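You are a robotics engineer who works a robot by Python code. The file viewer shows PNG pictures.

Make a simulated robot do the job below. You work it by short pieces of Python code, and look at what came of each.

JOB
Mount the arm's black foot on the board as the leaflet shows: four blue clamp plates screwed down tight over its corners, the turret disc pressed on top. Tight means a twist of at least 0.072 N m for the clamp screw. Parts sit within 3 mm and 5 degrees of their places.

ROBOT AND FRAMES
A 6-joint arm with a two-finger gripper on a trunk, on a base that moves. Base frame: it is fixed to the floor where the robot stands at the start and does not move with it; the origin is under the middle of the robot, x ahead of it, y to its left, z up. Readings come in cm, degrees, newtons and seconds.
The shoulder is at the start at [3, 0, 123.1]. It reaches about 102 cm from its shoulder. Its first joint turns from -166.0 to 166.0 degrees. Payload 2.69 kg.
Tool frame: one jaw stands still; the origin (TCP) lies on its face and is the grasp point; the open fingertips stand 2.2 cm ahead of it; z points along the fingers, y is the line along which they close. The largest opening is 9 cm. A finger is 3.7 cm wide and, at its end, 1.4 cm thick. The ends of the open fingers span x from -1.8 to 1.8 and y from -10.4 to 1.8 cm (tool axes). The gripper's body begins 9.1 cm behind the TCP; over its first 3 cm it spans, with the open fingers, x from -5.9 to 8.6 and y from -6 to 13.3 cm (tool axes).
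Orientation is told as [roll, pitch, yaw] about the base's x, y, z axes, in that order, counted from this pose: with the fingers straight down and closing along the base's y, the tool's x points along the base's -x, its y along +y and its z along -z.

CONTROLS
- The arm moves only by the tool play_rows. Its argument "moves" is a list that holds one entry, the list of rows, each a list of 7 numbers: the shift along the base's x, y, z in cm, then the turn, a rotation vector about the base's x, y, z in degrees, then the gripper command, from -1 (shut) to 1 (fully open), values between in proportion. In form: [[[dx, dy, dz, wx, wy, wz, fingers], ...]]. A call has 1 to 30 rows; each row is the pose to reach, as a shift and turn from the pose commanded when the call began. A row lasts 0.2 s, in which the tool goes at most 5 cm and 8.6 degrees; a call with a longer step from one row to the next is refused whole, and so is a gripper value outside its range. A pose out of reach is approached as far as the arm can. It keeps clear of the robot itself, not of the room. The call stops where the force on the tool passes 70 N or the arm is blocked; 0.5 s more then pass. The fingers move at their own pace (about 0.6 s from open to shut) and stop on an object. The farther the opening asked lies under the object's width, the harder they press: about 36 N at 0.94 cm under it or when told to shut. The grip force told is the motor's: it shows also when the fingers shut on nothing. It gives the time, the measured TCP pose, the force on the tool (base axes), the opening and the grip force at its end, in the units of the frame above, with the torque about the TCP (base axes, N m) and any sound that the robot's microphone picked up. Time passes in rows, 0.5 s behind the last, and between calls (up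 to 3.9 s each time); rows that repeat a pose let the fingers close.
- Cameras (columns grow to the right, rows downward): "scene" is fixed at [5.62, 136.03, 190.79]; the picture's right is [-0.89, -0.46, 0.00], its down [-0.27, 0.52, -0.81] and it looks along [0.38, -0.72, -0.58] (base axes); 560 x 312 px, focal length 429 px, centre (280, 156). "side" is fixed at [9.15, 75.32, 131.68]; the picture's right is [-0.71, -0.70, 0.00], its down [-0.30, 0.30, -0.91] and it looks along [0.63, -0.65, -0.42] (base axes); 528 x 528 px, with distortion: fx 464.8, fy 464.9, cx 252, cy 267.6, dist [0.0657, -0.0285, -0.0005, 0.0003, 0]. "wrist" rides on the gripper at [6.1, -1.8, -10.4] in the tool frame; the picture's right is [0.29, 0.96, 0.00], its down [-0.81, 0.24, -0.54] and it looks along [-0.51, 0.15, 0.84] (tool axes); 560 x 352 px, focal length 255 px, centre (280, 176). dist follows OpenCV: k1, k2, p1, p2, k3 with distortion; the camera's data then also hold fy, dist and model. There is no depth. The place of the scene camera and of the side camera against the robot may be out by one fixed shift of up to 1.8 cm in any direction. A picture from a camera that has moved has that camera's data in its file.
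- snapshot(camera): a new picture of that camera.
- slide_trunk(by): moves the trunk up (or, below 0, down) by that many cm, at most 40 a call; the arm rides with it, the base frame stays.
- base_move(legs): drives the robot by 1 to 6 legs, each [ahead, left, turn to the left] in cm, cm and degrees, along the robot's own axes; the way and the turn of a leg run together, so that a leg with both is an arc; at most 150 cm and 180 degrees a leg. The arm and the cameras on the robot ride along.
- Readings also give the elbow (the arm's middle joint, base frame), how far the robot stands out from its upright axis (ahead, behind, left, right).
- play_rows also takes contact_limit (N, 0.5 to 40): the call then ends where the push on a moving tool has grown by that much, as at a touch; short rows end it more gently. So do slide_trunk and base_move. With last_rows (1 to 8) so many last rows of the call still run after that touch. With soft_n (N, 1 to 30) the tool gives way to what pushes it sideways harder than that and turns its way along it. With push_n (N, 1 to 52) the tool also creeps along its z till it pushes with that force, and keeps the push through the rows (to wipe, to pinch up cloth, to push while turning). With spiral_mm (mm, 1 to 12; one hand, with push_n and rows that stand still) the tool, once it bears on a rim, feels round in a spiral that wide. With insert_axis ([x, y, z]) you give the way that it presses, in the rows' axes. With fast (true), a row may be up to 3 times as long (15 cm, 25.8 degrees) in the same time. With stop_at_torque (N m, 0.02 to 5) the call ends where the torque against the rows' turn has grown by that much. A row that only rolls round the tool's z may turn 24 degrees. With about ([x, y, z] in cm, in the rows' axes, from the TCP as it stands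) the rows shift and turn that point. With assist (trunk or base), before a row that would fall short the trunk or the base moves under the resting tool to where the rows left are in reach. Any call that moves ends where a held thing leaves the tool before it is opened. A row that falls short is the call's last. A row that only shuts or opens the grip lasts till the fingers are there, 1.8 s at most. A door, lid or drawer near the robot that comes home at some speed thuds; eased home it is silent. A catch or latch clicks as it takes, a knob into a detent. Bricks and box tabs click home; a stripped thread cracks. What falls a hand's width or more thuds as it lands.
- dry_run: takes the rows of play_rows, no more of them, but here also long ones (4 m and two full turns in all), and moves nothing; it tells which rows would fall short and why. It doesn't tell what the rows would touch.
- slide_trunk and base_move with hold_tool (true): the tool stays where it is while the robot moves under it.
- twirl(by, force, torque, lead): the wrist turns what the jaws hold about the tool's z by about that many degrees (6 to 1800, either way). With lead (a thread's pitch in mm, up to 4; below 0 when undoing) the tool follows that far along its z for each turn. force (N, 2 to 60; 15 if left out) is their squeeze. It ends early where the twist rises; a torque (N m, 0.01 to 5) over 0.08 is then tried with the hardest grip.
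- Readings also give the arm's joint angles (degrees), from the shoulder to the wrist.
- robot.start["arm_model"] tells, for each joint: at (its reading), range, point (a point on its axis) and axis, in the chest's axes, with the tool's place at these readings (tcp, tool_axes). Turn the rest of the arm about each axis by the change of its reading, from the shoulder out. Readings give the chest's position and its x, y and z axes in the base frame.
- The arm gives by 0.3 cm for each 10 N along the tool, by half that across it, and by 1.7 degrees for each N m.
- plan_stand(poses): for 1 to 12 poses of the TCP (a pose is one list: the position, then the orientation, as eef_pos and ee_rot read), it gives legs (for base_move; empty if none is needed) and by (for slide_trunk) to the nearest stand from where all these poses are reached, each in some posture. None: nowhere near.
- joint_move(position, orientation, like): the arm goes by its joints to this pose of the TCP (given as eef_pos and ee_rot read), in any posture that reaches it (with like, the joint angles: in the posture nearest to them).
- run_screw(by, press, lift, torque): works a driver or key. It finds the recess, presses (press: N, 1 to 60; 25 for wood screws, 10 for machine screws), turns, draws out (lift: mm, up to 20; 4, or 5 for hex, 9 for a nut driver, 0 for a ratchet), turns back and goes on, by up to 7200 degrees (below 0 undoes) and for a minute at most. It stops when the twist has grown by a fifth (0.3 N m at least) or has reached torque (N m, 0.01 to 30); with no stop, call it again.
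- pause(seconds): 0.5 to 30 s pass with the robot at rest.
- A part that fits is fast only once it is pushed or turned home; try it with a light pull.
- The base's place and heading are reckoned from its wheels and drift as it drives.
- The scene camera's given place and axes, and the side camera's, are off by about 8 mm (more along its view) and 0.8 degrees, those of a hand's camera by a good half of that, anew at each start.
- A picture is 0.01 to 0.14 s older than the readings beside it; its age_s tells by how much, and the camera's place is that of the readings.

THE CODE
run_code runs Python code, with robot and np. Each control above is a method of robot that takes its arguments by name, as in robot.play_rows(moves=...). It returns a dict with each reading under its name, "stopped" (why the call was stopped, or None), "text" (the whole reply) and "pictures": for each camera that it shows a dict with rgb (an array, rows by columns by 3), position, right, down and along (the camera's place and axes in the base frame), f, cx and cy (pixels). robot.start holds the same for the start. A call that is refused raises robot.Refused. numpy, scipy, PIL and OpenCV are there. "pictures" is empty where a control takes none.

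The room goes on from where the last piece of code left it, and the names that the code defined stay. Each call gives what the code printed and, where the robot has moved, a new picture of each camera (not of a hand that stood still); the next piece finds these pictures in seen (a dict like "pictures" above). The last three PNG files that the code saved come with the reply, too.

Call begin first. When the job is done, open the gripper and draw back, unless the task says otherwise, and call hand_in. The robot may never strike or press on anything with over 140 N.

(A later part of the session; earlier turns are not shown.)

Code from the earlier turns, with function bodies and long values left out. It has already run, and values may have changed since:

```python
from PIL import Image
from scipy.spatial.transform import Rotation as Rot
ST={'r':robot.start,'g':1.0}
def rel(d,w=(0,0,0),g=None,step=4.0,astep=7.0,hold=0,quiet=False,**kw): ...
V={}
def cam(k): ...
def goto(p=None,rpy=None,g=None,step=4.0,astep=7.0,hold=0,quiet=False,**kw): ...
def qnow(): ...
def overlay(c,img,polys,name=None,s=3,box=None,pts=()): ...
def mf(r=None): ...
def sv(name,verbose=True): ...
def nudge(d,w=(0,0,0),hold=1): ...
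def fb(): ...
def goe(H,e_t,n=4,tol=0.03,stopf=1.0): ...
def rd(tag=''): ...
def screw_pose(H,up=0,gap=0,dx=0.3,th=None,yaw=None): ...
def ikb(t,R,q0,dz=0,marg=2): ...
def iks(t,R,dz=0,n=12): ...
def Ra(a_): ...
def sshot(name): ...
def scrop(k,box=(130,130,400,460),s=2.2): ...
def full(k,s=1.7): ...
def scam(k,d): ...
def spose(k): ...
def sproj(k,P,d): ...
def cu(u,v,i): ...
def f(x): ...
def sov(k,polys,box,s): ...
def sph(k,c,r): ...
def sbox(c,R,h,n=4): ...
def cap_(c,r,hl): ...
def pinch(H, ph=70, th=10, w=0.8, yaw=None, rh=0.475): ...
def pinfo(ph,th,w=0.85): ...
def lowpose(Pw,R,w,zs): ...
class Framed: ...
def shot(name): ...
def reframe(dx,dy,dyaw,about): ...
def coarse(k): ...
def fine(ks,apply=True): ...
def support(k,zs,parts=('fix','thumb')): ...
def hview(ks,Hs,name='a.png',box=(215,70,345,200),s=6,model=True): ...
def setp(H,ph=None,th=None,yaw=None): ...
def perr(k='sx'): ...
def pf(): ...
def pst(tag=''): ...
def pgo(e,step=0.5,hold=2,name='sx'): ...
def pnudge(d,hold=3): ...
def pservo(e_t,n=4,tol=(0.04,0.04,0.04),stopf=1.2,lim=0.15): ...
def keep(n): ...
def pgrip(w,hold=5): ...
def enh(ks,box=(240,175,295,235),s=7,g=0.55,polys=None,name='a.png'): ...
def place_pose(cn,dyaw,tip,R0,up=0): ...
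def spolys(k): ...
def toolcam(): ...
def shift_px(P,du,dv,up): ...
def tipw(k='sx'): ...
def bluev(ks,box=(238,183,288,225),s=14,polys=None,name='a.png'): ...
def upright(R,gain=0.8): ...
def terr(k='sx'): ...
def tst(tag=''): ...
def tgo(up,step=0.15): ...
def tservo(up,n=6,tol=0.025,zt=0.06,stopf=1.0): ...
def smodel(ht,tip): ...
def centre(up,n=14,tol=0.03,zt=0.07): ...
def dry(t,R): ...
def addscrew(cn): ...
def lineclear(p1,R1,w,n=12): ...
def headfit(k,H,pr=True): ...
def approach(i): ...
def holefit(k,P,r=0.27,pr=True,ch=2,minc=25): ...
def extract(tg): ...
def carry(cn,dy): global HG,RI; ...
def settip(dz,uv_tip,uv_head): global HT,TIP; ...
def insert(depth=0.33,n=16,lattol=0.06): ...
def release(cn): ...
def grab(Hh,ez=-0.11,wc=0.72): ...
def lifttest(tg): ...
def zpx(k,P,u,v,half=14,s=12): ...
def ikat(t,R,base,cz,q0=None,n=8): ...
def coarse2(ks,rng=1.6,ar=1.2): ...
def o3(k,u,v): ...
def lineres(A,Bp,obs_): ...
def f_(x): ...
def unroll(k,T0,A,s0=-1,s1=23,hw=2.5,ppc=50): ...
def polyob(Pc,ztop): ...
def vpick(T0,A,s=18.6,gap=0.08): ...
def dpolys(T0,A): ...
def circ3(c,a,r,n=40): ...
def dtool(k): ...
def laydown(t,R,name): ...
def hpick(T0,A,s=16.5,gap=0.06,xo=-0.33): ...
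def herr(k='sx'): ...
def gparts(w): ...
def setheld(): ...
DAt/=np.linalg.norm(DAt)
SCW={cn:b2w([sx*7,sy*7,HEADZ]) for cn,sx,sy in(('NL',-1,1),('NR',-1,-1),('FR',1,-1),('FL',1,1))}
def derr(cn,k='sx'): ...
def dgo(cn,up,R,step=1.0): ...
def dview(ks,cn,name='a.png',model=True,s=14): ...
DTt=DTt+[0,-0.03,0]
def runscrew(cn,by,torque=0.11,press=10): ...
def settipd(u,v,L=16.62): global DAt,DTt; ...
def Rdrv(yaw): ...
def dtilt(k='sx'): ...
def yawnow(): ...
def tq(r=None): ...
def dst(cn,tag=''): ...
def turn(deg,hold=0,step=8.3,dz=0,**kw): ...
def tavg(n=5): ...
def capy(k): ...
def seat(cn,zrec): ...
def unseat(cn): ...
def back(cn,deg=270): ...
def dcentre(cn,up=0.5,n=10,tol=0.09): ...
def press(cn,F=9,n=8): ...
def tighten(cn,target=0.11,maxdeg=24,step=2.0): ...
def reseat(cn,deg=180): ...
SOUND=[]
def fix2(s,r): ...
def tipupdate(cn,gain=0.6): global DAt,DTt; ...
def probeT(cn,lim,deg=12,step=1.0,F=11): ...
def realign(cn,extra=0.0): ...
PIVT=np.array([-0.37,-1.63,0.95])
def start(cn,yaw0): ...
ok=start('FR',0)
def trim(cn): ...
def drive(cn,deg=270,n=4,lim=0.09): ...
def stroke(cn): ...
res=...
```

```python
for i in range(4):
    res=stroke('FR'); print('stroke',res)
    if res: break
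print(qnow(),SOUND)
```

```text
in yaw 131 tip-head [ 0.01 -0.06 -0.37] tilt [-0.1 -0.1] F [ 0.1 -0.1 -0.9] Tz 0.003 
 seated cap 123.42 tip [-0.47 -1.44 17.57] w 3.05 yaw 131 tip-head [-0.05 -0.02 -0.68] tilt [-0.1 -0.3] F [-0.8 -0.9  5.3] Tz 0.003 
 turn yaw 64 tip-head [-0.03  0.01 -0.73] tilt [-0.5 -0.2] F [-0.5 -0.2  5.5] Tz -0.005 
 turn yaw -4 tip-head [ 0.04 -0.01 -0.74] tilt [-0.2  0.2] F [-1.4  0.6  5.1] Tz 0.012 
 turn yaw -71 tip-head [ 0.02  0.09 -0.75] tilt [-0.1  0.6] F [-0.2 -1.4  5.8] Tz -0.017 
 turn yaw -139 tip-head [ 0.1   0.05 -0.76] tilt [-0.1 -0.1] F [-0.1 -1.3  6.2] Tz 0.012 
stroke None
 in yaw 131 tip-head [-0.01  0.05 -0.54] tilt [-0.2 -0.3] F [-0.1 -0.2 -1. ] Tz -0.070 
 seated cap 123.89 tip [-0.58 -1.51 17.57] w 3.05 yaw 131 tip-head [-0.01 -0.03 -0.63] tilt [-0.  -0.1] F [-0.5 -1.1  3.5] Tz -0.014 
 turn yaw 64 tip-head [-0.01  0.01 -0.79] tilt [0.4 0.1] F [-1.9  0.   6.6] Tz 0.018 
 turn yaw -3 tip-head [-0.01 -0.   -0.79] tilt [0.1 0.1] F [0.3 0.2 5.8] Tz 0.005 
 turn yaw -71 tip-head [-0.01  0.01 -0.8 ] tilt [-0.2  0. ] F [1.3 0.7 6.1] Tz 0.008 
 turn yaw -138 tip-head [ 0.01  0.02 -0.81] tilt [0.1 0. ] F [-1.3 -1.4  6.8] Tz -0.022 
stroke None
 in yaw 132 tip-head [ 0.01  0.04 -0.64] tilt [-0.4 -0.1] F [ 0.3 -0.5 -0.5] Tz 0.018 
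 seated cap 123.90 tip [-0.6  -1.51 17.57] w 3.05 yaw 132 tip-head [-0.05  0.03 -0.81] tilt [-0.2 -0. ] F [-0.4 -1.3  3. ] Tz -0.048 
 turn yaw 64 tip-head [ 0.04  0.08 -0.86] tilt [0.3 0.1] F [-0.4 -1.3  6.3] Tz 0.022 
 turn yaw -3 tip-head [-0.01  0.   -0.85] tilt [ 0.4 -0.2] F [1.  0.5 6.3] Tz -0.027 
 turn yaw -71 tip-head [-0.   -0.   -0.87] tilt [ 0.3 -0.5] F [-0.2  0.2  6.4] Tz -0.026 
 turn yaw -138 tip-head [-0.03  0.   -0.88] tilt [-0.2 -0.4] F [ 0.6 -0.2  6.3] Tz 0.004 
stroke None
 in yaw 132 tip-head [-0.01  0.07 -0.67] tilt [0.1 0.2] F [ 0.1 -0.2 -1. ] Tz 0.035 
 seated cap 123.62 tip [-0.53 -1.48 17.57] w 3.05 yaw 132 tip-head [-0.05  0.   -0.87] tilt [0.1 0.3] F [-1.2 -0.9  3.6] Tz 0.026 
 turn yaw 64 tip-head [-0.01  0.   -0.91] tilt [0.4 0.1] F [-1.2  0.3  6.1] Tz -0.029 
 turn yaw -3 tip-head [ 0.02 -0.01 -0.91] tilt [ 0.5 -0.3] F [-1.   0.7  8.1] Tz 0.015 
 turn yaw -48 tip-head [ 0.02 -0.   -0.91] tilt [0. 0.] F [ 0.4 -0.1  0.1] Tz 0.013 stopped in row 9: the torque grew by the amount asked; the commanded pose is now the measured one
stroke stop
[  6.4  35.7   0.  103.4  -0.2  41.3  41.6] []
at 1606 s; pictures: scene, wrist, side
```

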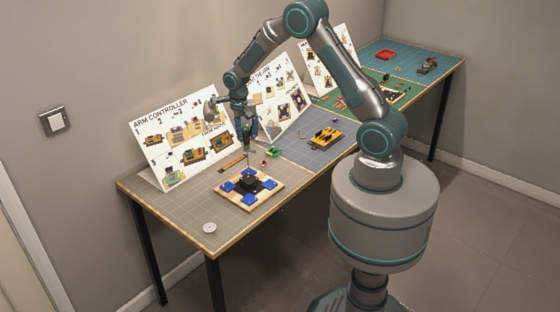

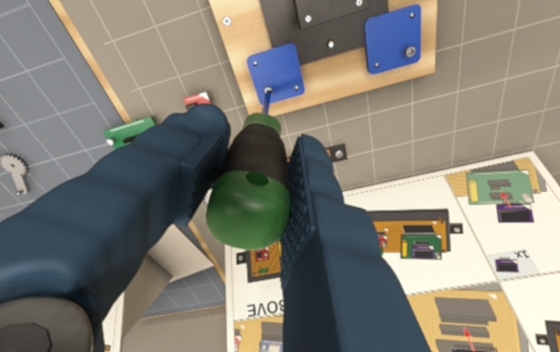

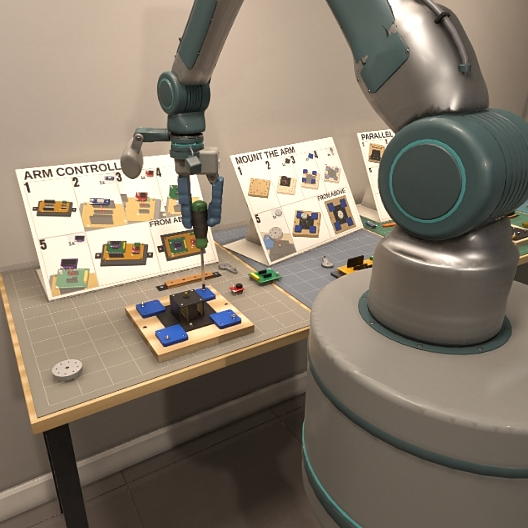

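```python
import inspect
print(qnow(), ST['r']['grip_width'])
for i in range(5):
    s=probeT('FR',0.09); dst('FR'); 
    if s: break
    trim('FR')
print(qnow(), SOUND[-3:])
```

```text
[  6.4  35.7   0.  103.4  -0.2  41.3  41.6] 3.05
pressed yaw -45 tip-head [ 0.02  0.02 -0.91] tilt [-0.1 -0.2] F [-0.7  0.1 10. ] Tz 0.028 
lim 0.09 start T 0.006 turned 11.7 T at end 0.070 depth -0.91 no stop
 yaw -57 tip-head [ 0.03 -0.01 -0.91] tilt [ 0.  -0.2] F [-0.1  1.6  9.9] Tz 0.070 
pressed yaw -55 tip-head [ 0.01 -0.   -0.91] tilt [-0.1 -0.3] F [-0.1  1.3 12. ] Tz 0.036 
lim 0.09 start T 0.024 turned 3.7 T at end 0.061 depth -0.92 STOP
 yaw -58 tip-head [ 0.02 -0.   -0.92] tilt [-0.2  0.1] F [-1.3 -0.5  0.6] Tz 0.060 stopped in row 5: the torque grew by the amount asked; the commanded pose is now the measured one
[  6.5  35.8   0.  103.2  -0.2  41.1  52.2] []
at 1622 s; pictures: scene, wrist, side
```

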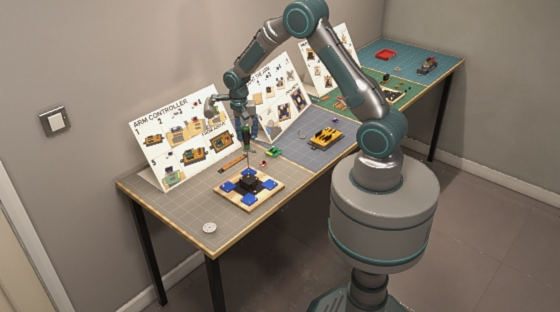

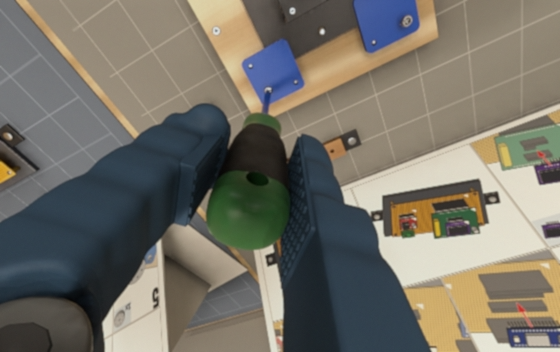

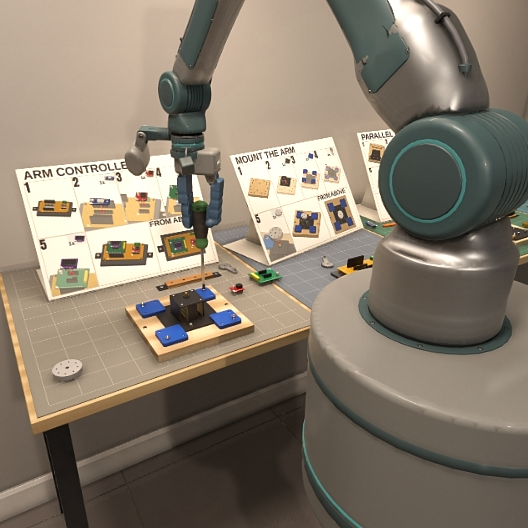

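```python
press('FR',11)
log=tighten('FR',target=0.10,maxdeg=24,step=3.0)
print(qnow(), SOUND[-3:], ST['r']['grip_width'])
```

```text
pressed yaw -58 tip-head [ 0.02 -0.   -0.91] tilt [0.  0.1] F [-0.8  1.2 10.2] Tz 0.021 
  start [0.038 0.022] [0.028 0.025]
  +3.0 deg T 0.052 (raw 0.045, sd 0.012) F [-1.1  0.8 10.2] q6 54.6
  +6.0 deg T 0.064 (raw 0.050, sd 0.012) F [0.1 0.7 7.7] q6 58.2
  +9.0 deg T 0.037 (raw 0.020, sd 0.038) F [-0.1  1.3 10.1] q6 60.5
  +12.0 deg T 0.031 (raw 0.023, sd 0.016) F [-0.9 -0.3 10.2] q6 64.1
  +15.0 deg T 0.033 (raw 0.027, sd 0.012) F [-0.6  0.2  9.9] q6 66.6
  +18.0 deg T 0.051 (raw 0.043, sd 0.017) F [-0.3 -0.  12.7] q6 69.4
  +21.0 deg T 0.034 (raw 0.035, sd 0.016) F [-0.  -0.1 12.4] q6 72.7
  +24.0 deg T 0.052 (raw 0.065, sd 0.027) F [ 0.2 -0.8 10. ] q6 76.2
end yaw -82 tip-head [ 0.05 -0.05 -0.93] tilt [-0.1  0.8] F [ 0.2 -0.8 10. ] Tz 0.067 
[  6.7  36.4   0.  102.   -0.8  41.8  76.2] [] 3.05
at 1660 s; pictures: scene, wrist, side
```

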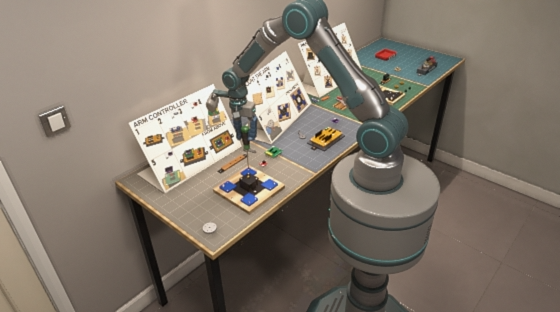

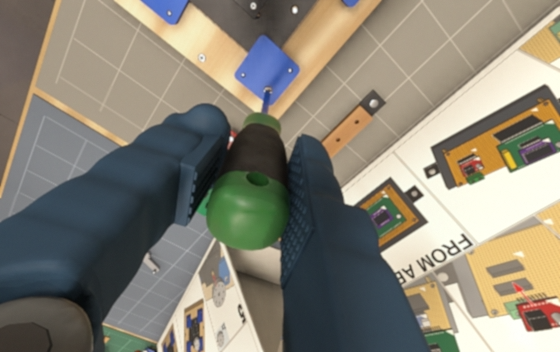

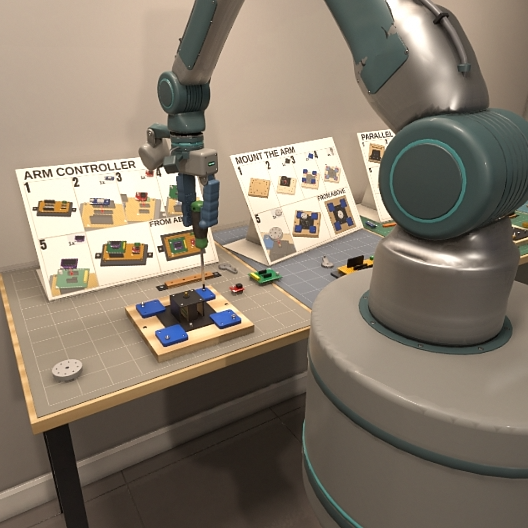

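```python
trim('FR')
for i in range(4):
    s=probeT('FR',0.11); dst('FR'); 
    if s: break
    trim('FR')
print(qnow(), SOUND[-3:], ST['r']['grip_width'])
```

```text
pressed yaw -80 tip-head [ 0.02 -0.   -0.94] tilt [-0.2  0.2] F [ 1.2 -0.9  9.3] Tz 0.008 
lim 0.11 start T 0.010 turned 2.9 T at end 0.046 depth -0.93 STOP
 yaw -82 tip-head [ 0.01  0.   -0.93] tilt [-0.2 -0.2] F [-0.9  0.1  2.1] Tz 0.046 stopped in row 4: the torque grew by the amount asked; the commanded pose is now the measured one
[  7.4  36.2   0.  102.3   0.7  41.6  74.8] [] 3.05
at 1664 s; pictures: scene, wrist, side
```

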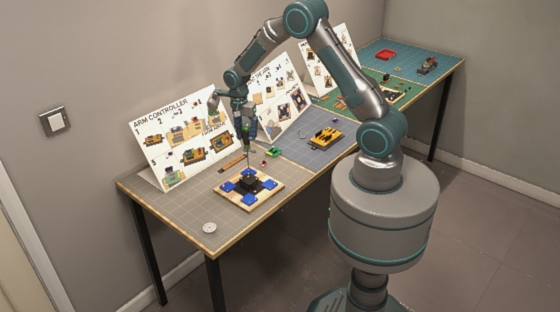

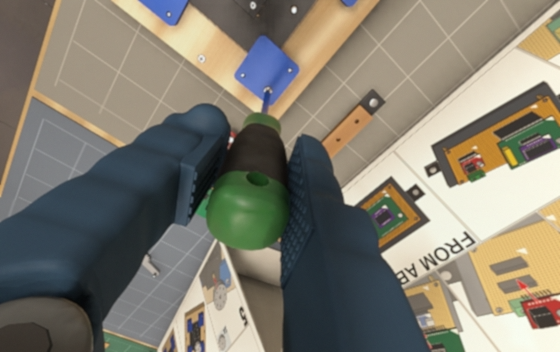

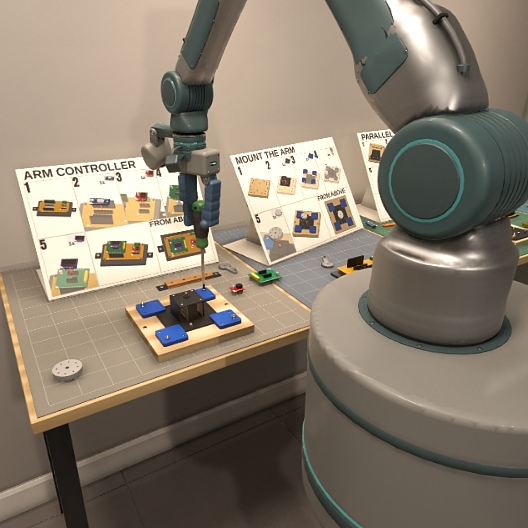

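```python
press('FR',12)
def tighten2(cn,target=0.10,maxdeg=24,step=4.0,n=8):
    tot=0; log=[]
    while tot<maxdeg:
        r=turn(step,step=1.0,hold=0); t0=tq(r); tot+=step; m,s=tavg(n); log.append(m[0]); print('  +%.1f deg T0 %.3f T %.3f (raw %.3f, sd %.3f) F'%(tot,t0,m[0],m[1],s[0]),mf().round(1),'q6',qnow()[6])
        if m[0]>target or SOUND: break
    sv('sx',False); dst(cn,'end'); return log
log=tighten2('FR',0.09,24,4)
print(qnow(), SOUND[-3:], ST['r']['grip_width'])
```

```text
pressed yaw -82 tip-head [ 0.02  0.01 -0.93] tilt [-0.1 -0.4] F [-0.7  0.4 10.7] Tz 0.059 
  +4.0 deg T0 0.075 T 0.067 (raw 0.059, sd 0.025) F [-0.1  0.3  8.5] q6 78.4
  +8.0 deg T0 0.051 T 0.041 (raw 0.049, sd 0.013) F [ 0.  -0.  13.1] q6 82.1
  +12.0 deg T0 0.149 T 0.048 (raw 0.054, sd 0.019) F [ 0.   0.2 10.4] q6 86.1
  +16.0 deg T0 0.146 T 0.058 (raw 0.048, sd 0.034) F [ 0.5  0.6 10. ] q6 89.2
  +20.0 deg T0 0.117 T 0.070 (raw 0.076, sd 0.024) F [ 0.1 -0.8 10.7] q6 94.1
  +24.0 deg T0 0.099 T 0.094 (raw 0.101, sd 0.037) F [-0.3 -0.6  8.5] q6 98.1
end yaw -106 tip-head [ 0.02 -0.01 -0.93] tilt [-0.4  0.2] F [-0.3 -0.6  8.5] Tz 0.132 
[  8.   36.3   0.  102.3   0.4  41.2  98.1] [] 3.05
at 1699 s; pictures: scene, wrist, side
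```

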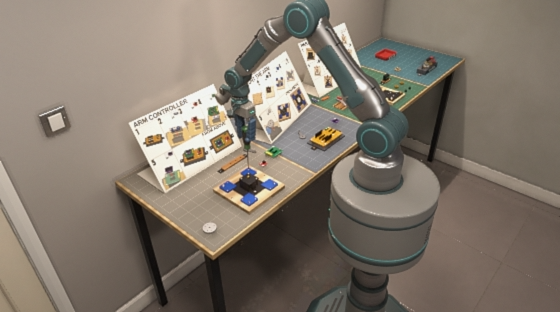

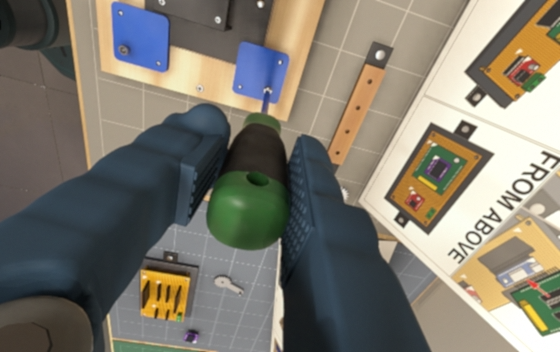

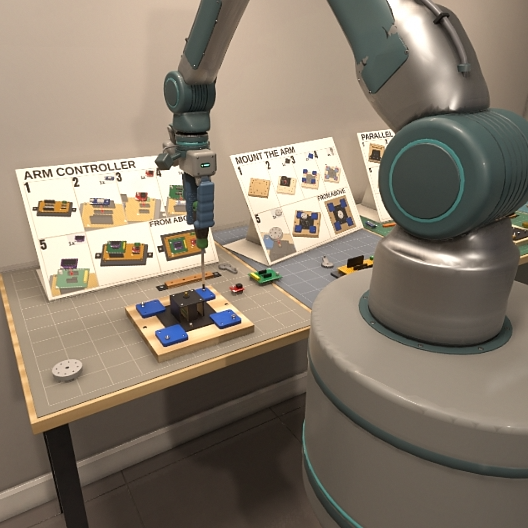

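```python
turn(-2.5,hold=1); unseat('FR'); print('baseline',tavg(10)); dst('FR')
rel([0,0,3],quiet=True); sv('sx',False); print('cap',capy('sx'), DTt)
ok=start('NR',0); print(ok,qnow())
dview(['d0','d1','d2'],'NR')
```

```text
baseline (array([-0.003, -0.006]), array([0.018, 0.019]))
 yaw -104 tip-head [ 0.06 -0.06 -0.13] tilt [-0.4 -0.1] F [-0.2  0.2 -1.2] Tz -0.022 
cap 123.55701030731726 [-0.467 -1.527 17.572]
tip-head [ 0.04 -0.04  2.08] tilt [ 0.1 -0. ] F [ 0.2 -0.2 -1. ]
[   7.7   17.     0.   131.3    0.1   31.2 -140.1]
 in yaw 133 tip-head [-0.1   0.01 -0.01] tilt [0.2 0. ] F [-0.   0.1 -0.6] Tz 0.003 
seated yaw 133 tip-head [-0.02 -0.02 -0.41] tilt [0.3 0.2] F [-0.8 -0.7  3.4] Tz -0.009 
True [   7.5   20.4    0.   131.9   -0.2   27.4 -139.7]
at 1726 s; pictures: scene, wrist, side, a.png
```

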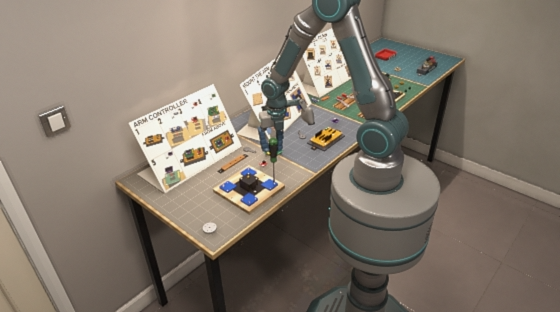

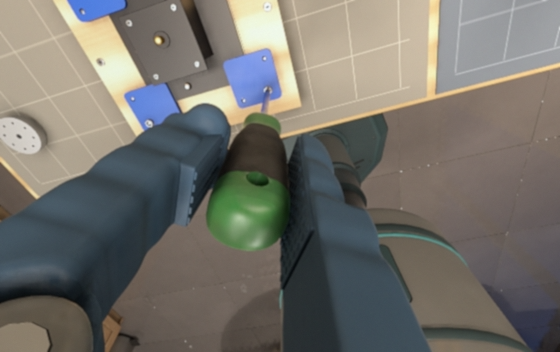

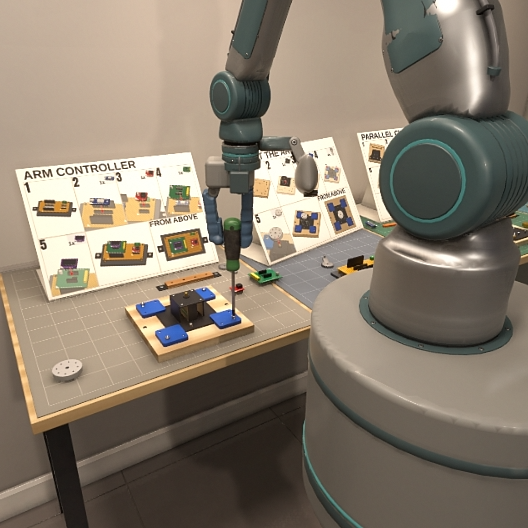

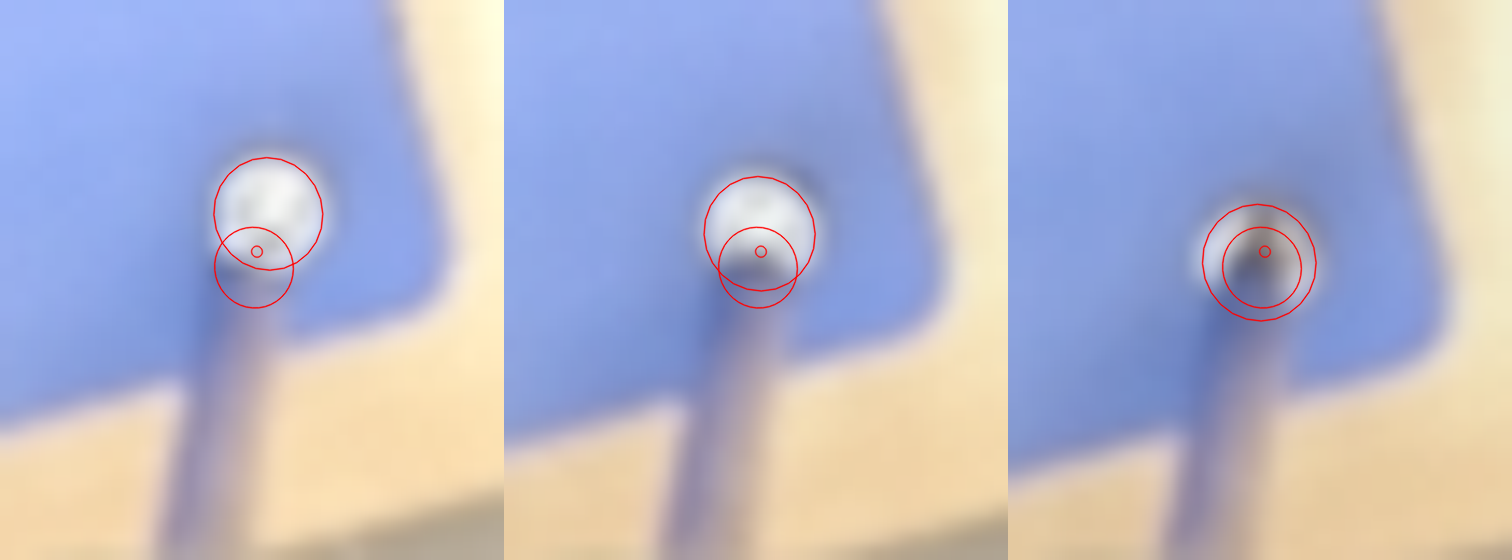

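```python
res=drive('NR'); print(res)
for i in range(2):
    if res: break
    res=stroke('NR'); print('stroke',i,res)
print(qnow(),SOUND[-3:])
```

```text
turn yaw 65 tip-head [-0.   -0.04 -0.54] tilt [-0.  -0.2] F [-2.3 -0.3  6.3] Tz -0.008 
 turn yaw -2 tip-head [-0.08 -0.01 -0.55] tilt [-0.1  0.2] F [ 0.4 -0.3  9.2] Tz -0.006 
 turn yaw -70 tip-head [-0.01  0.04 -0.57] tilt [-0.3  0.2] F [ 0.6 -0.4  6.6] Tz 0.019 
 turn yaw -137 tip-head [ 0.01  0.02 -0.58] tilt [-0.1  0.4] F [-0.4  0.2  5.1] Tz 0.009 
None
 in yaw 133 tip-head [ 0.07  0.05 -0.39] tilt [ 0.2 -0.2] F [ 0.1 -0.2 -0.9] Tz -0.013 
 seated cap 123.93 tip [-0.6  -1.51 17.57] w 3.05 yaw 133 tip-head [ 0.   -0.01 -0.57] tilt [-0.1 -0.3] F [-0.1  0.   2.6] Tz 0.002 
 turn yaw 65 tip-head [-0.03 -0.05 -0.6 ] tilt [0.2 0.3] F [-1.3 -2.1  5.6] Tz 0.009 
 turn yaw -2 tip-head [ 0.01 -0.04 -0.62] tilt [-0.2  0.1] F [-1.   1.2  5.9] Tz -0.037 
 turn yaw -70 tip-head [-0.   -0.08 -0.64] tilt [-0.6 -0.1] F [0.3 0.5 5.4] Tz 0.014 
 turn yaw -137 tip-head [-0.03 -0.01 -0.64] tilt [ 0.8 -0. ] F [0.2 0.2 5.6] Tz 0.025 
stroke 0 None
 in yaw 132 tip-head [ 0.03 -0.   -0.36] tilt [0.2 0.2] F [-0.2  0.1 -0.7] Tz 0.020 
 seated cap 123.85 tip [-0.56 -1.46 17.57] w 3.05 yaw 132 tip-head [-0.01 -0.   -0.64] tilt [0.1 0.5] F [-0.1 -1.1  2.8] Tz 0.006 
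 turn yaw 65 tip-head [-0.02 -0.05 -0.66] tilt [0.2 0.3] F [-1.4  0.3  7. ] Tz 0.011 
 turn yaw -2 tip-head [-0.01 -0.   -0.68] tilt [0.4 0.1] F [-0.7  0.5  5.1] Tz 0.001 
 turn yaw -70 tip-head [ 0.01 -0.06 -0.69] tilt [ 0.2 -0.3] F [-1.6  1.2  5.5] Tz 0.021 
 turn yaw -137 tip-head [-0.03 -0.01 -0.7 ] tilt [-0.1 -0.4] F [ 0.5 -0.1  6.2] Tz 0.014 
stroke 1 None
[  7.6  22.8   0.  128.2   2.8  28.9 127.3] []
at 1793 s; pictures: scene, wrist, side
```

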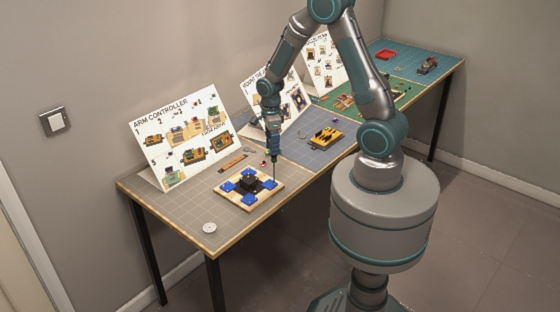

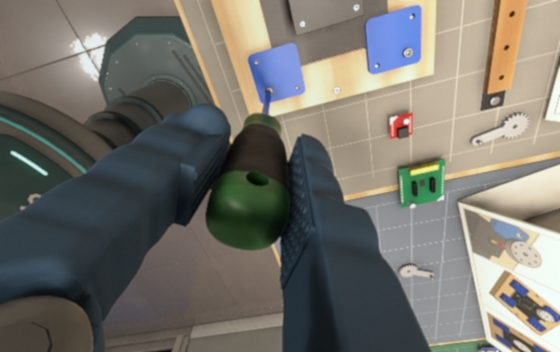

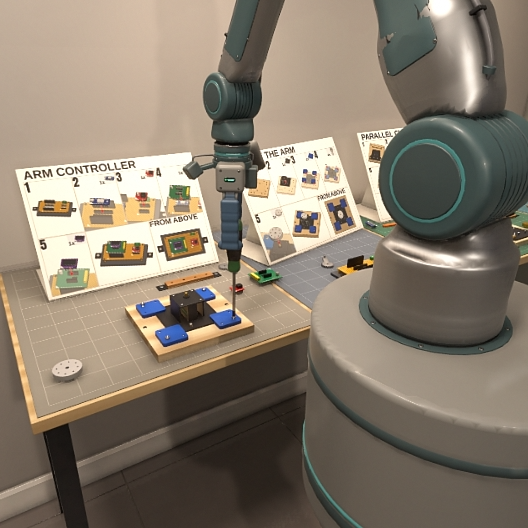

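```python
for i in range(4):
    res=stroke('NR'); print('stroke',i,res)
    if res: break
print(qnow(),SOUND[-3:])
```

```text
in yaw 133 tip-head [ 0.02  0.02 -0.5 ] tilt [ 0.1 -0.1] F [ 0.   0.2 -1. ] Tz -0.019 
 seated cap 123.78 tip [-0.54 -1.44 17.57] w 3.05 yaw 133 tip-head [-0.02  0.03 -0.7 ] tilt [ 0.4 -0.1] F [-1.2 -0.5  3.2] Tz -0.001 
 turn yaw 65 tip-head [-0.03 -0.09 -0.73] tilt [ 0.1 -0.1] F [-1.3 -0.9  7. ] Tz 0.049 
 turn yaw -2 tip-head [-0.06 -0.02 -0.74] tilt [-0.4  0.1] F [-0.6  0.4  5.9] Tz 0.008 
 turn yaw -70 tip-head [-0.   -0.   -0.77] tilt [-0.2  0.3] F [0.6 1.  5.9] Tz -0.002 
 turn yaw -137 tip-head [ 0.02  0.02 -0.76] tilt [0.5 0.2] F [ 0.8 -0.4  6.2] Tz -0.029 
stroke 0 None
 in yaw 132 tip-head [-0.01 -0.04 -0.58] tilt [ 0.2 -0.2] F [ 0.2 -0.2 -0.8] Tz 0.004 
 seated cap 124.21 tip [-0.67 -1.41 17.57] w 3.05 yaw 132 tip-head [-0.    0.   -0.76] tilt [ 0.1 -0.3] F [0.  0.1 3.2] Tz 0.008 
 turn yaw 65 tip-head [-0.06 -0.07 -0.81] tilt [ 0.3 -0.4] F [-1.5 -1.2  6.8] Tz -0.018 
 turn yaw -2 tip-head [-0.07 -0.01 -0.8 ] tilt [-0.6  0.3] F [0.6 1.2 5.4] Tz -0.016 
 turn yaw -70 tip-head [-0.01 -0.04 -0.83] tilt [ 0.  -0.2] F [0.3 1.4 6.8] Tz 0.007 
 turn yaw -137 tip-head [-0.    0.   -0.83] tilt [-0.3  0.4] F [1.  0.1 6.1] Tz -0.000 
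stroke 1 None
 in yaw 133 tip-head [ 0.01  0.   -0.61] tilt [-0.   0.1] F [ 0.2 -0.1 -0.8] Tz 0.030 
 seated cap 124.52 tip [-0.76 -1.4  17.57] w 3.05 yaw 133 tip-head [-0.01  0.   -0.83] tilt [-0.1  0.2] F [-0.3 -0.9  3.5] Tz -0.004 
 turn yaw 65 tip-head [-0.02 -0.03 -0.86] tilt [ 0.2 -0.3] F [-1.8 -0.9  6.3] Tz 0.019 
 turn yaw -2 tip-head [-0.04  0.   -0.87] tilt [-0.1 -0. ] F [ 1.1 -0.1  7. ] Tz 0.002 
 turn yaw -70 tip-head [-0.    0.05 -0.88] tilt [0.2 0.4] F [ 0.7 -0.8  6.2] Tz 0.021 
 turn yaw -138 tip-head [ 0.02  0.01 -0.9 ] tilt [0.6 0. ] F [0.6 0.1 6.4] Tz 0.007 
stroke 2 None
 in yaw 133 tip-head [ 0.03 -0.03 -0.56] tilt [-0.   0.1] F [-0.2 -0.  -1.2] Tz -0.023 
 seated cap 124.76 tip [-0.86 -1.42 17.57] w 3.05 yaw 133 tip-head [-0.01 -0.01 -0.89] tilt [-0.2  0.1] F [ 0.3 -0.3  3.3] Tz 0.001 
 turn yaw 65 tip-head [-0.05 -0.03 -0.93] tilt [ 0.2 -0.1] F [-0.5  0.   5.3] Tz -0.008 
 turn yaw -2 tip-head [-0.03  0.01 -0.93] tilt [-0.1 -0.3] F [0.2 0.5 5.7] Tz -0.035 
 turn yaw -70 tip-head [-0.01  0.06 -0.95] tilt [-0.1 -0.1] F [ 0.6 -0.5  6.5] Tz 0.068 
 turn yaw -109 tip-head [ 0.03  0.08 -0.95] tilt [-0.   0.3] F [0.3 0.3 1. ] Tz 0.065 stopped in row 9: the torque grew by the amount asked; the commanded pose is now the measured one
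stroke 3 stop
[  6.4  23.3   0.  127.8   3.7  28.9 100.1] []
at 1904 s; pictures: scene, wrist, side
```

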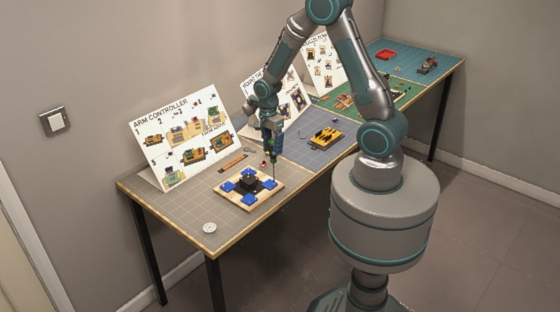

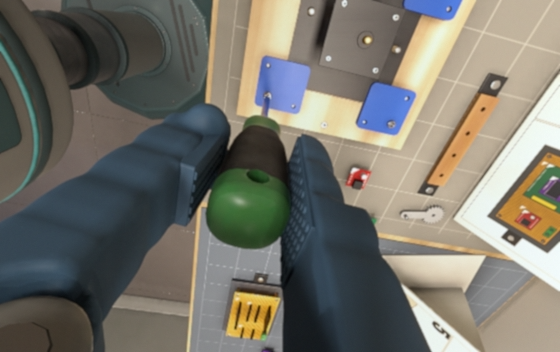

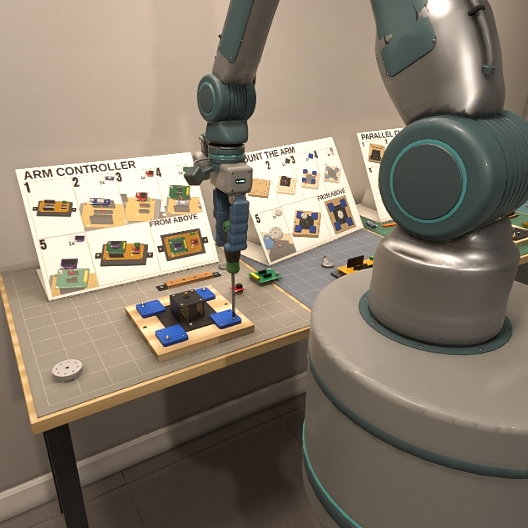

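```python
turn(-2,hold=1); sv('sx',False); trim('NR')
b=reseat('NR',180); press('NR',12); print(qnow())
log=tighten2('NR',0.085,32,4,n=6)
print(qnow(),SOUND[-3:],DTt)
```

```text
free baseline (array([0.003, 0.008]), array([0.03 , 0.026])) cap 125.22
 in yaw 72 tip-head [ 0.08  0.03 -0.65] tilt [ 0.3 -0.3] F [-0.1  0.1 -0.8] Tz -0.001 
pressed yaw 72 tip-head [-0.02 -0.02 -0.95] tilt [ 0.2 -0.2] F [-1.1 -0.4  9.4] Tz 0.010 
pressed yaw 72 tip-head [-0.01 -0.01 -0.95] tilt [ 0.2 -0.3] F [-1.1 -0.2 11.5] Tz 0.031 
[  4.2  20.6   0.  133.1  -4.6  26.5 -71.8]
  +4.0 deg T0 0.022 T 0.016 (raw 0.015, sd 0.023) F [-1.1 -0.6 11.7] q6 -68.1
  +8.0 deg T0 0.074 T 0.021 (raw 0.027, sd 0.030) F [-1.4  0.8 11.7] q6 -64.1
  +12.0 deg T0 0.059 T 0.071 (raw 0.077, sd 0.017) F [-1.4  1.2 11.9] q6 -60.1
  +16.0 deg T0 0.097 T 0.030 (raw 0.023, sd 0.020) F [-0.8  0.  11.7] q6 -56.2
  +20.0 deg T0 0.087 T 0.049 (raw 0.045, sd 0.022) F [-1.  -0.6 11.4] q6 -50.8
  +24.0 deg T0 0.086 T 0.044 (raw 0.045, sd 0.030) F [-1.   0.2 11.7] q6 -47.8
  +28.0 deg T0 0.125 T 0.042 (raw 0.033, sd 0.029) F [-1.4 -0.2 11.8] q6 -42.8
  +32.0 deg T0 0.079 T 0.088 (raw 0.073, sd 0.029) F [-1.  -0.6  9.4] q6 -39.3
end yaw 40 tip-head [ 0.03 -0.   -0.94] tilt [ 0.1 -0.1] F [-1.  -0.6  9.4] Tz 0.054 
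[  2.9  21.2   0.  132.   -4.2  27.9 -39.3] [] [-1.019 -1.45  17.562]
at 1960 s; pictures: scene, wrist, side
```

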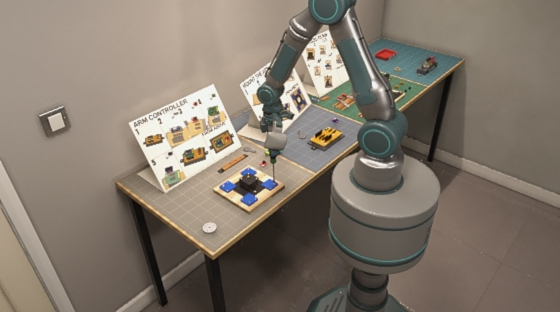

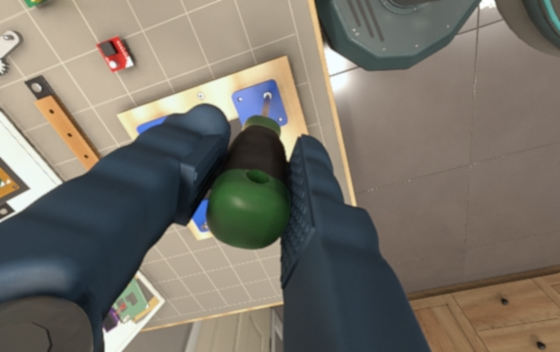

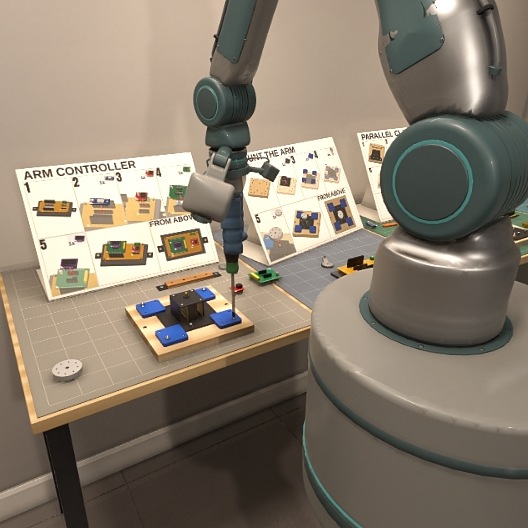

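```python
trim('NR'); press('NR',12)
log=tighten2('NR',0.11,16,4,n=6)
print(qnow(),SOUND[-3:],DTt,PIVT)
```

```text
pressed yaw 40 tip-head [ 0.    0.   -0.98] tilt [-0.2  0. ] F [-0.1  0.1 11.7] Tz 0.113 
  +4.0 deg T0 0.124 T 0.065 (raw 0.063, sd 0.041) F [-1.   0.5 14.6] q6 -35.6
  +8.0 deg T0 0.157 T 0.101 (raw 0.102, sd 0.030) F [-1.   0.5 12.6] q6 -32.6
  +12.0 deg T0 0.216 T 0.053 (raw 0.048, sd 0.040) F [-0.9  0.4 15.1] q6 -27.5
  +16.0 deg T0 0.145 T 0.061 (raw 0.065, sd 0.037) F [-0.5  1.  12.1] q6 -24.7
end yaw 24 tip-head [ 0.02  0.01 -0.98] tilt [ 0.2 -0.3] F [-0.5  1.  12.1] Tz 0.110 
[  2.9  21.8   0.  130.8  -2.6  29.2 -24.7] [] [-1.004 -1.434 17.562] [-0.37 -1.63  0.95]
at 1978 s; pictures: scene, wrist, side
```

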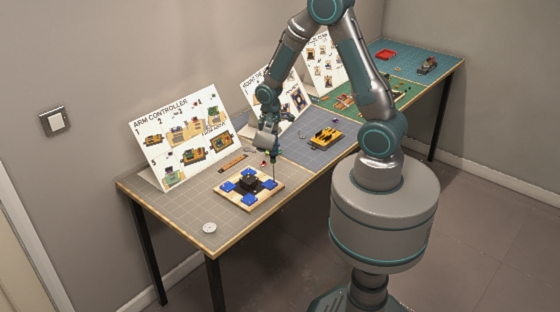

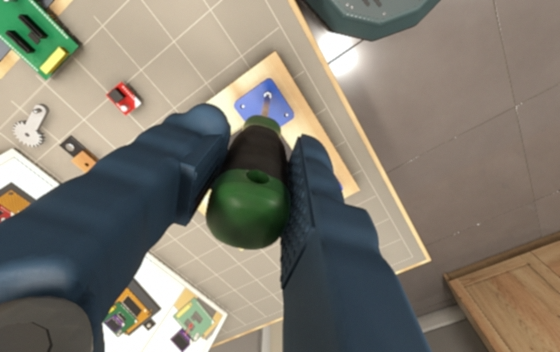

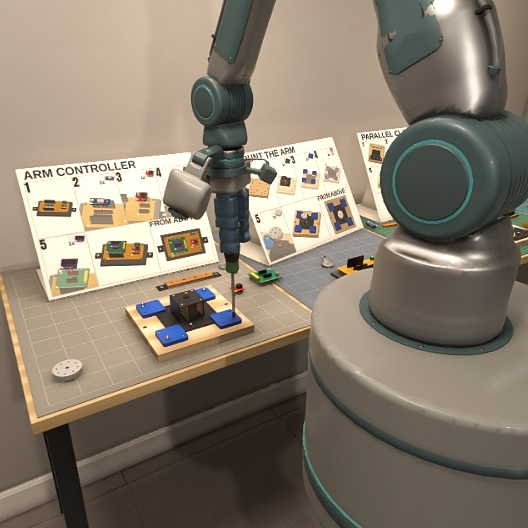

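```python
turn(-2.5,hold=1); sv('sx',False)
def realign2(cn):
    for i in range(6):
        lean=np.degrees(np.arctan2(DTt[0]-PIVT[0],DTt[2]-PIVT[2]))
        if lean>-0.4: break
        a=ST['cR'][:,1]*max(-1.0,min(lean,-0.5)); rr=ST['cR']@PIVT; Q=Rot.from_rotvec(a,degrees=True).as_matrix()
        nudge(rr-Q@rr,a,hold=3); sv('sx',False); tipupdate(cn,1.0); print('lean %.1f'%np.degrees(np.arctan2(DTt[0]-PIVT[0],DTt[2]-PIVT[2])),'tip',DTt.round(2),'F tool',(ST['cR'].T@mf()).round(1),'cap %.2f'%capy('sx'),'depth %.2f'%derr(cn)[2])
        if abs(ST['cR'][:,0]@mf())>5: break
realign2('NR')
trim('NR'); sv('sx',False); dst('NR'); trim('NR'); sv('sx',False); dst('NR')
unseat('NR'); dst('NR'); print(capy('sx'),DTt)
```

```text
lean -1.6 tip [-0.84 -1.41 17.57] F tool [  2.2   0.5 -14.4] cap 124.84 depth -0.96
lean -0.9 tip [-0.63 -1.39 17.57] F tool [  2.1   0.7 -15. ] cap 124.31 depth -0.97
lean -0.2 tip [-0.42 -1.37 17.57] F tool [  2.2   0.5 -14.3] cap 123.83 depth -1.01
 yaw 27 tip-head [ 0.05  0.03 -0.97] tilt [-0.6 -0.5] F [-1.2  0.4 14.4] Tz 0.039 
 yaw 27 tip-head [ 0.01  0.01 -0.95] tilt [-0.6 -0.4] F [-1.1 -0.2 14.1] Tz 0.126 
 yaw 27 tip-head [-0.15  0.14 -0.05] tilt [-0.5 -0.8] F [ 0.5 -0.5 -0.2] Tz -0.049 
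123.83057331111873 [-0.386 -1.37  17.567]
at 1986 s; pictures: scene, wrist, side
```

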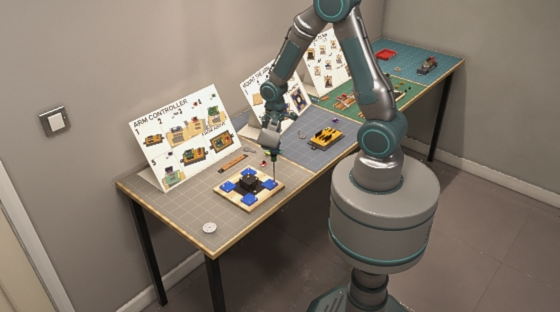

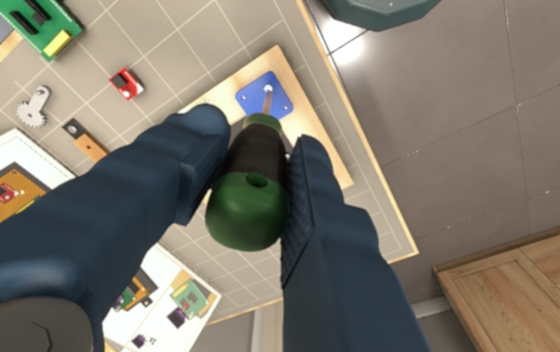

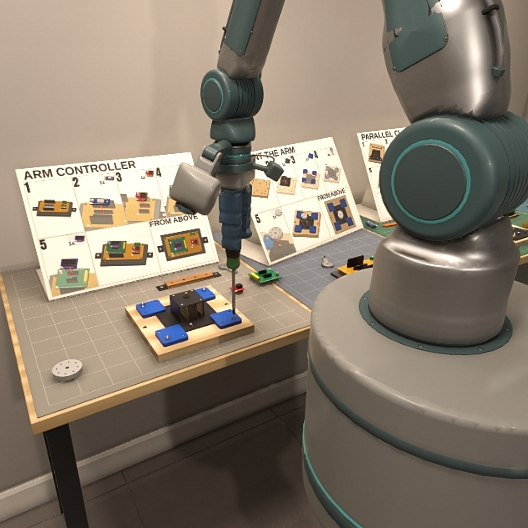

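```python
DTt=np.array([-0.53,-1.46,17.57]); DAt=(PIVT-DTt)/np.linalg.norm(PIVT-DTt); setheld()
ok=start('FL',0); print(ok,qnow())
dview(['d0','d1','d2'],'FL')
```

```text
tip-head [0.06 0.01 2.05] tilt [-0.04 -0.04] F [ 0.2 -0.1 -1.2]
[  -4.4   34.5    0.    99.8    0.3   44.8 -142.6]
 in yaw 147 tip-head [ 0.03  0.09 -0.07] tilt [-0. -0.] F [ 0.1  0.2 -1.1] Tz 0.026 
seated yaw 147 tip-head [ 0.03 -0.   -0.28] tilt [-0.1 -0.2] F [-0.   0.   3.1] Tz -0.002 
True [  -4.3   36.6    0.   100.3    0.5   42.1 -142.8]
at 2002 s; pictures: scene, wrist, side, a.png
```

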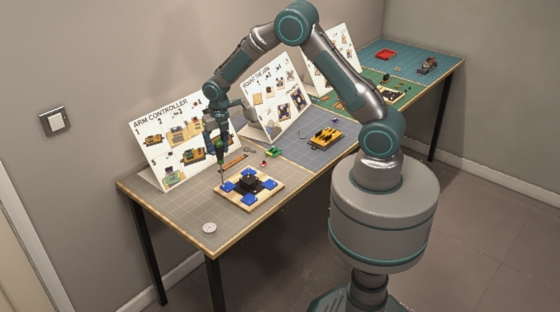

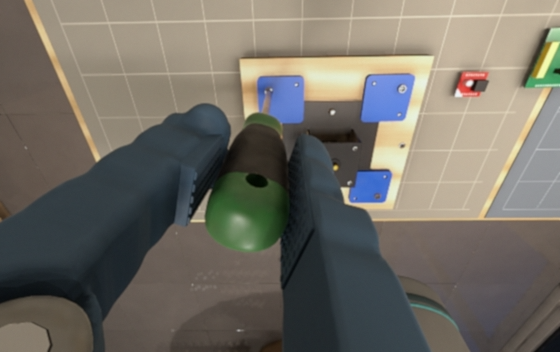

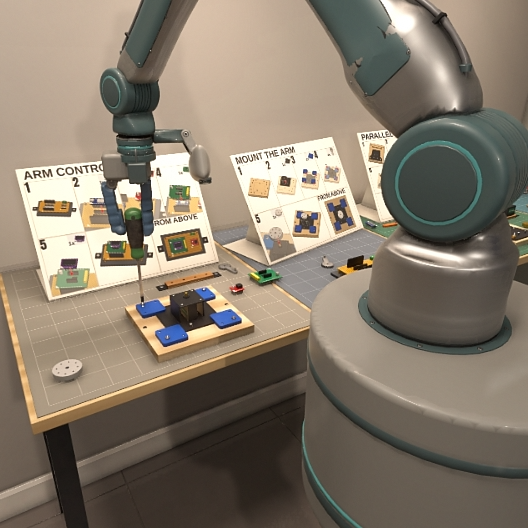

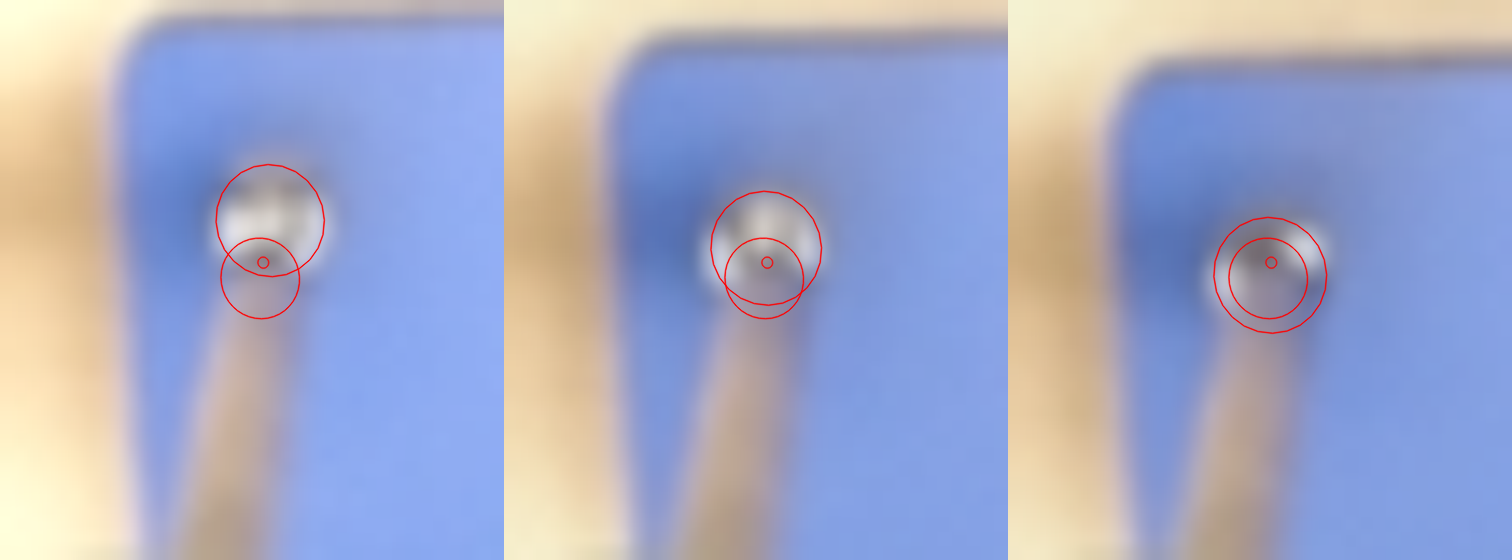

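```python
res=drive('FL'); print(res)
for i in range(2):
    if res: break
    res=stroke('FL'); print('stroke',i,res)
print(qnow(),SOUND[-3:])
```

```text
turn yaw 79 tip-head [ 0.02 -0.09 -0.32] tilt [0.3 0.4] F [-1.1 -0.1  6.4] Tz -0.008 
 turn yaw 12 tip-head [-0.02 -0.07 -0.32] tilt [-0.1 -0.3] F [-0.9  0.4  6.2] Tz 0.010 
 turn yaw -55 tip-head [-0.05 -0.03 -0.33] tilt [-0.2  0.5] F [ 0.9 -1.1  5.1] Tz 0.015 
 turn yaw -123 tip-head [-0.03 -0.03 -0.36] tilt [0.5 0.2] F [-1.4  1.3  5.6] Tz 0.025 
None
 in yaw 147 tip-head [ 0.05 -0.12 -0.17] tilt [0.3 0.1] F [-0.1  0.1 -1. ] Tz 0.008 
 seated cap 123.98 tip [-0.59 -1.34 17.57] w 3.05 yaw 147 tip-head [ 0.03 -0.07 -0.34] tilt [0.2 0.1] F [-0.3 -0.4  2.9] Tz -0.009 
 turn yaw 80 tip-head [-0.01 -0.11 -0.38] tilt [0.2 0.2] F [-1.6  0.8  6.4] Tz -0.013 
 turn yaw 12 tip-head [-0.02 -0.05 -0.38] tilt [-0.3  0.2] F [-0.5 -1.2  7.7] Tz -0.003 
 turn yaw -55 tip-head [-0.02 -0.01 -0.39] tilt [-0.3 -0.3] F [0.4 0.2 6.6] Tz -0.032 
 turn yaw -123 tip-head [-0.04 -0.01 -0.43] tilt [-0.   0.9] F [0.9 0.  6.1] Tz 0.013 
stroke 0 None
 in yaw 147 tip-head [-0.02 -0.   -0.21] tilt [-0.2 -0.1] F [-0.5 -0.1 -1.2] Tz 0.006 
 seated cap 123.96 tip [-0.67 -1.27 17.56] w 3.05 yaw 147 tip-head [-0.02 -0.04 -0.4 ] tilt [-0.2 -0.1] F [-0.  -0.3  3.3] Tz 0.007 
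 turn yaw 80 tip-head [-0.03 -0.08 -0.45] tilt [0.4 0.1] F [-0.6  0.5  7.2] Tz -0.018 
 turn yaw 12 tip-head [-0.03 -0.04 -0.44] tilt [0.1 0. ] F [0.8 0.9 6.5] Tz -0.008 
 turn yaw -55 tip-head [-0.05 -0.01 -0.45] tilt [-0.3  0.2] F [0.2 0.2 5. ] Tz 0.030 
 turn yaw -123 tip-head [-0.03  0.01 -0.49] tilt [0.6 0.3] F [-0.5 -0.4  4.3] Tz 0.010 
stroke 1 None
[ -4.7  40.1   0.   93.8   2.4  46.8 126.2] []
at 2070 s; pictures: scene, wrist, side
```

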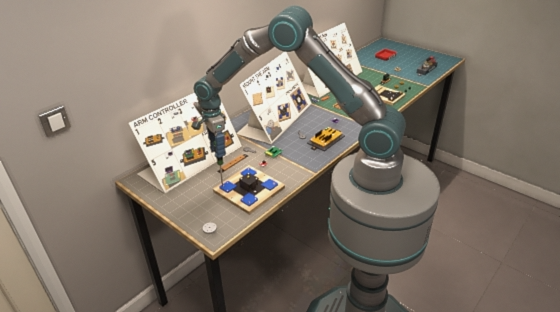

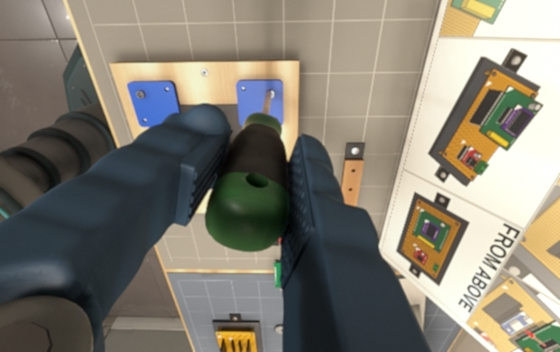

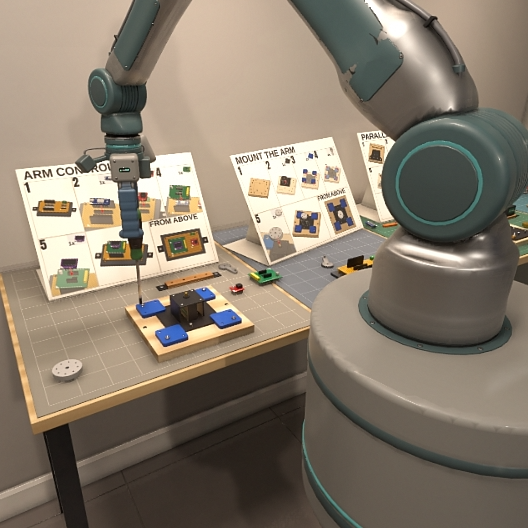

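```python
for i in range(3):
    res=stroke('FL'); print('stroke',i,res)
    if res: break
print(qnow(),SOUND[-3:],DTt)
```

```text
in yaw 147 tip-head [ 0.03  0.   -0.24] tilt [0.1 0.1] F [-0.1 -0.  -1.2] Tz 0.001 
 seated cap 124.03 tip [-0.76 -1.2  17.56] w 3.05 yaw 147 tip-head [ 0.05  0.01 -0.46] tilt [-0.   0.3] F [ 0.  -1.   3.4] Tz 0.019 
 turn yaw 80 tip-head [ 0.29  0.08 -0.73] tilt [ 0.1 -0.2] F [ 1.5 -0.7 -0.4] Tz 0.033 
 turn yaw 12 tip-head [ 0.49 -0.22 -1.07] tilt [-0.5  0.3] F [ 1.9 -1.   6.2] Tz -0.003 
stroke 0 off
[-8.7 38.4  0.  98.5 -3.8 43.3 -0.4] [] [-0.668 -1.009 17.558]
at 2092 s; pictures: scene, wrist, side
```

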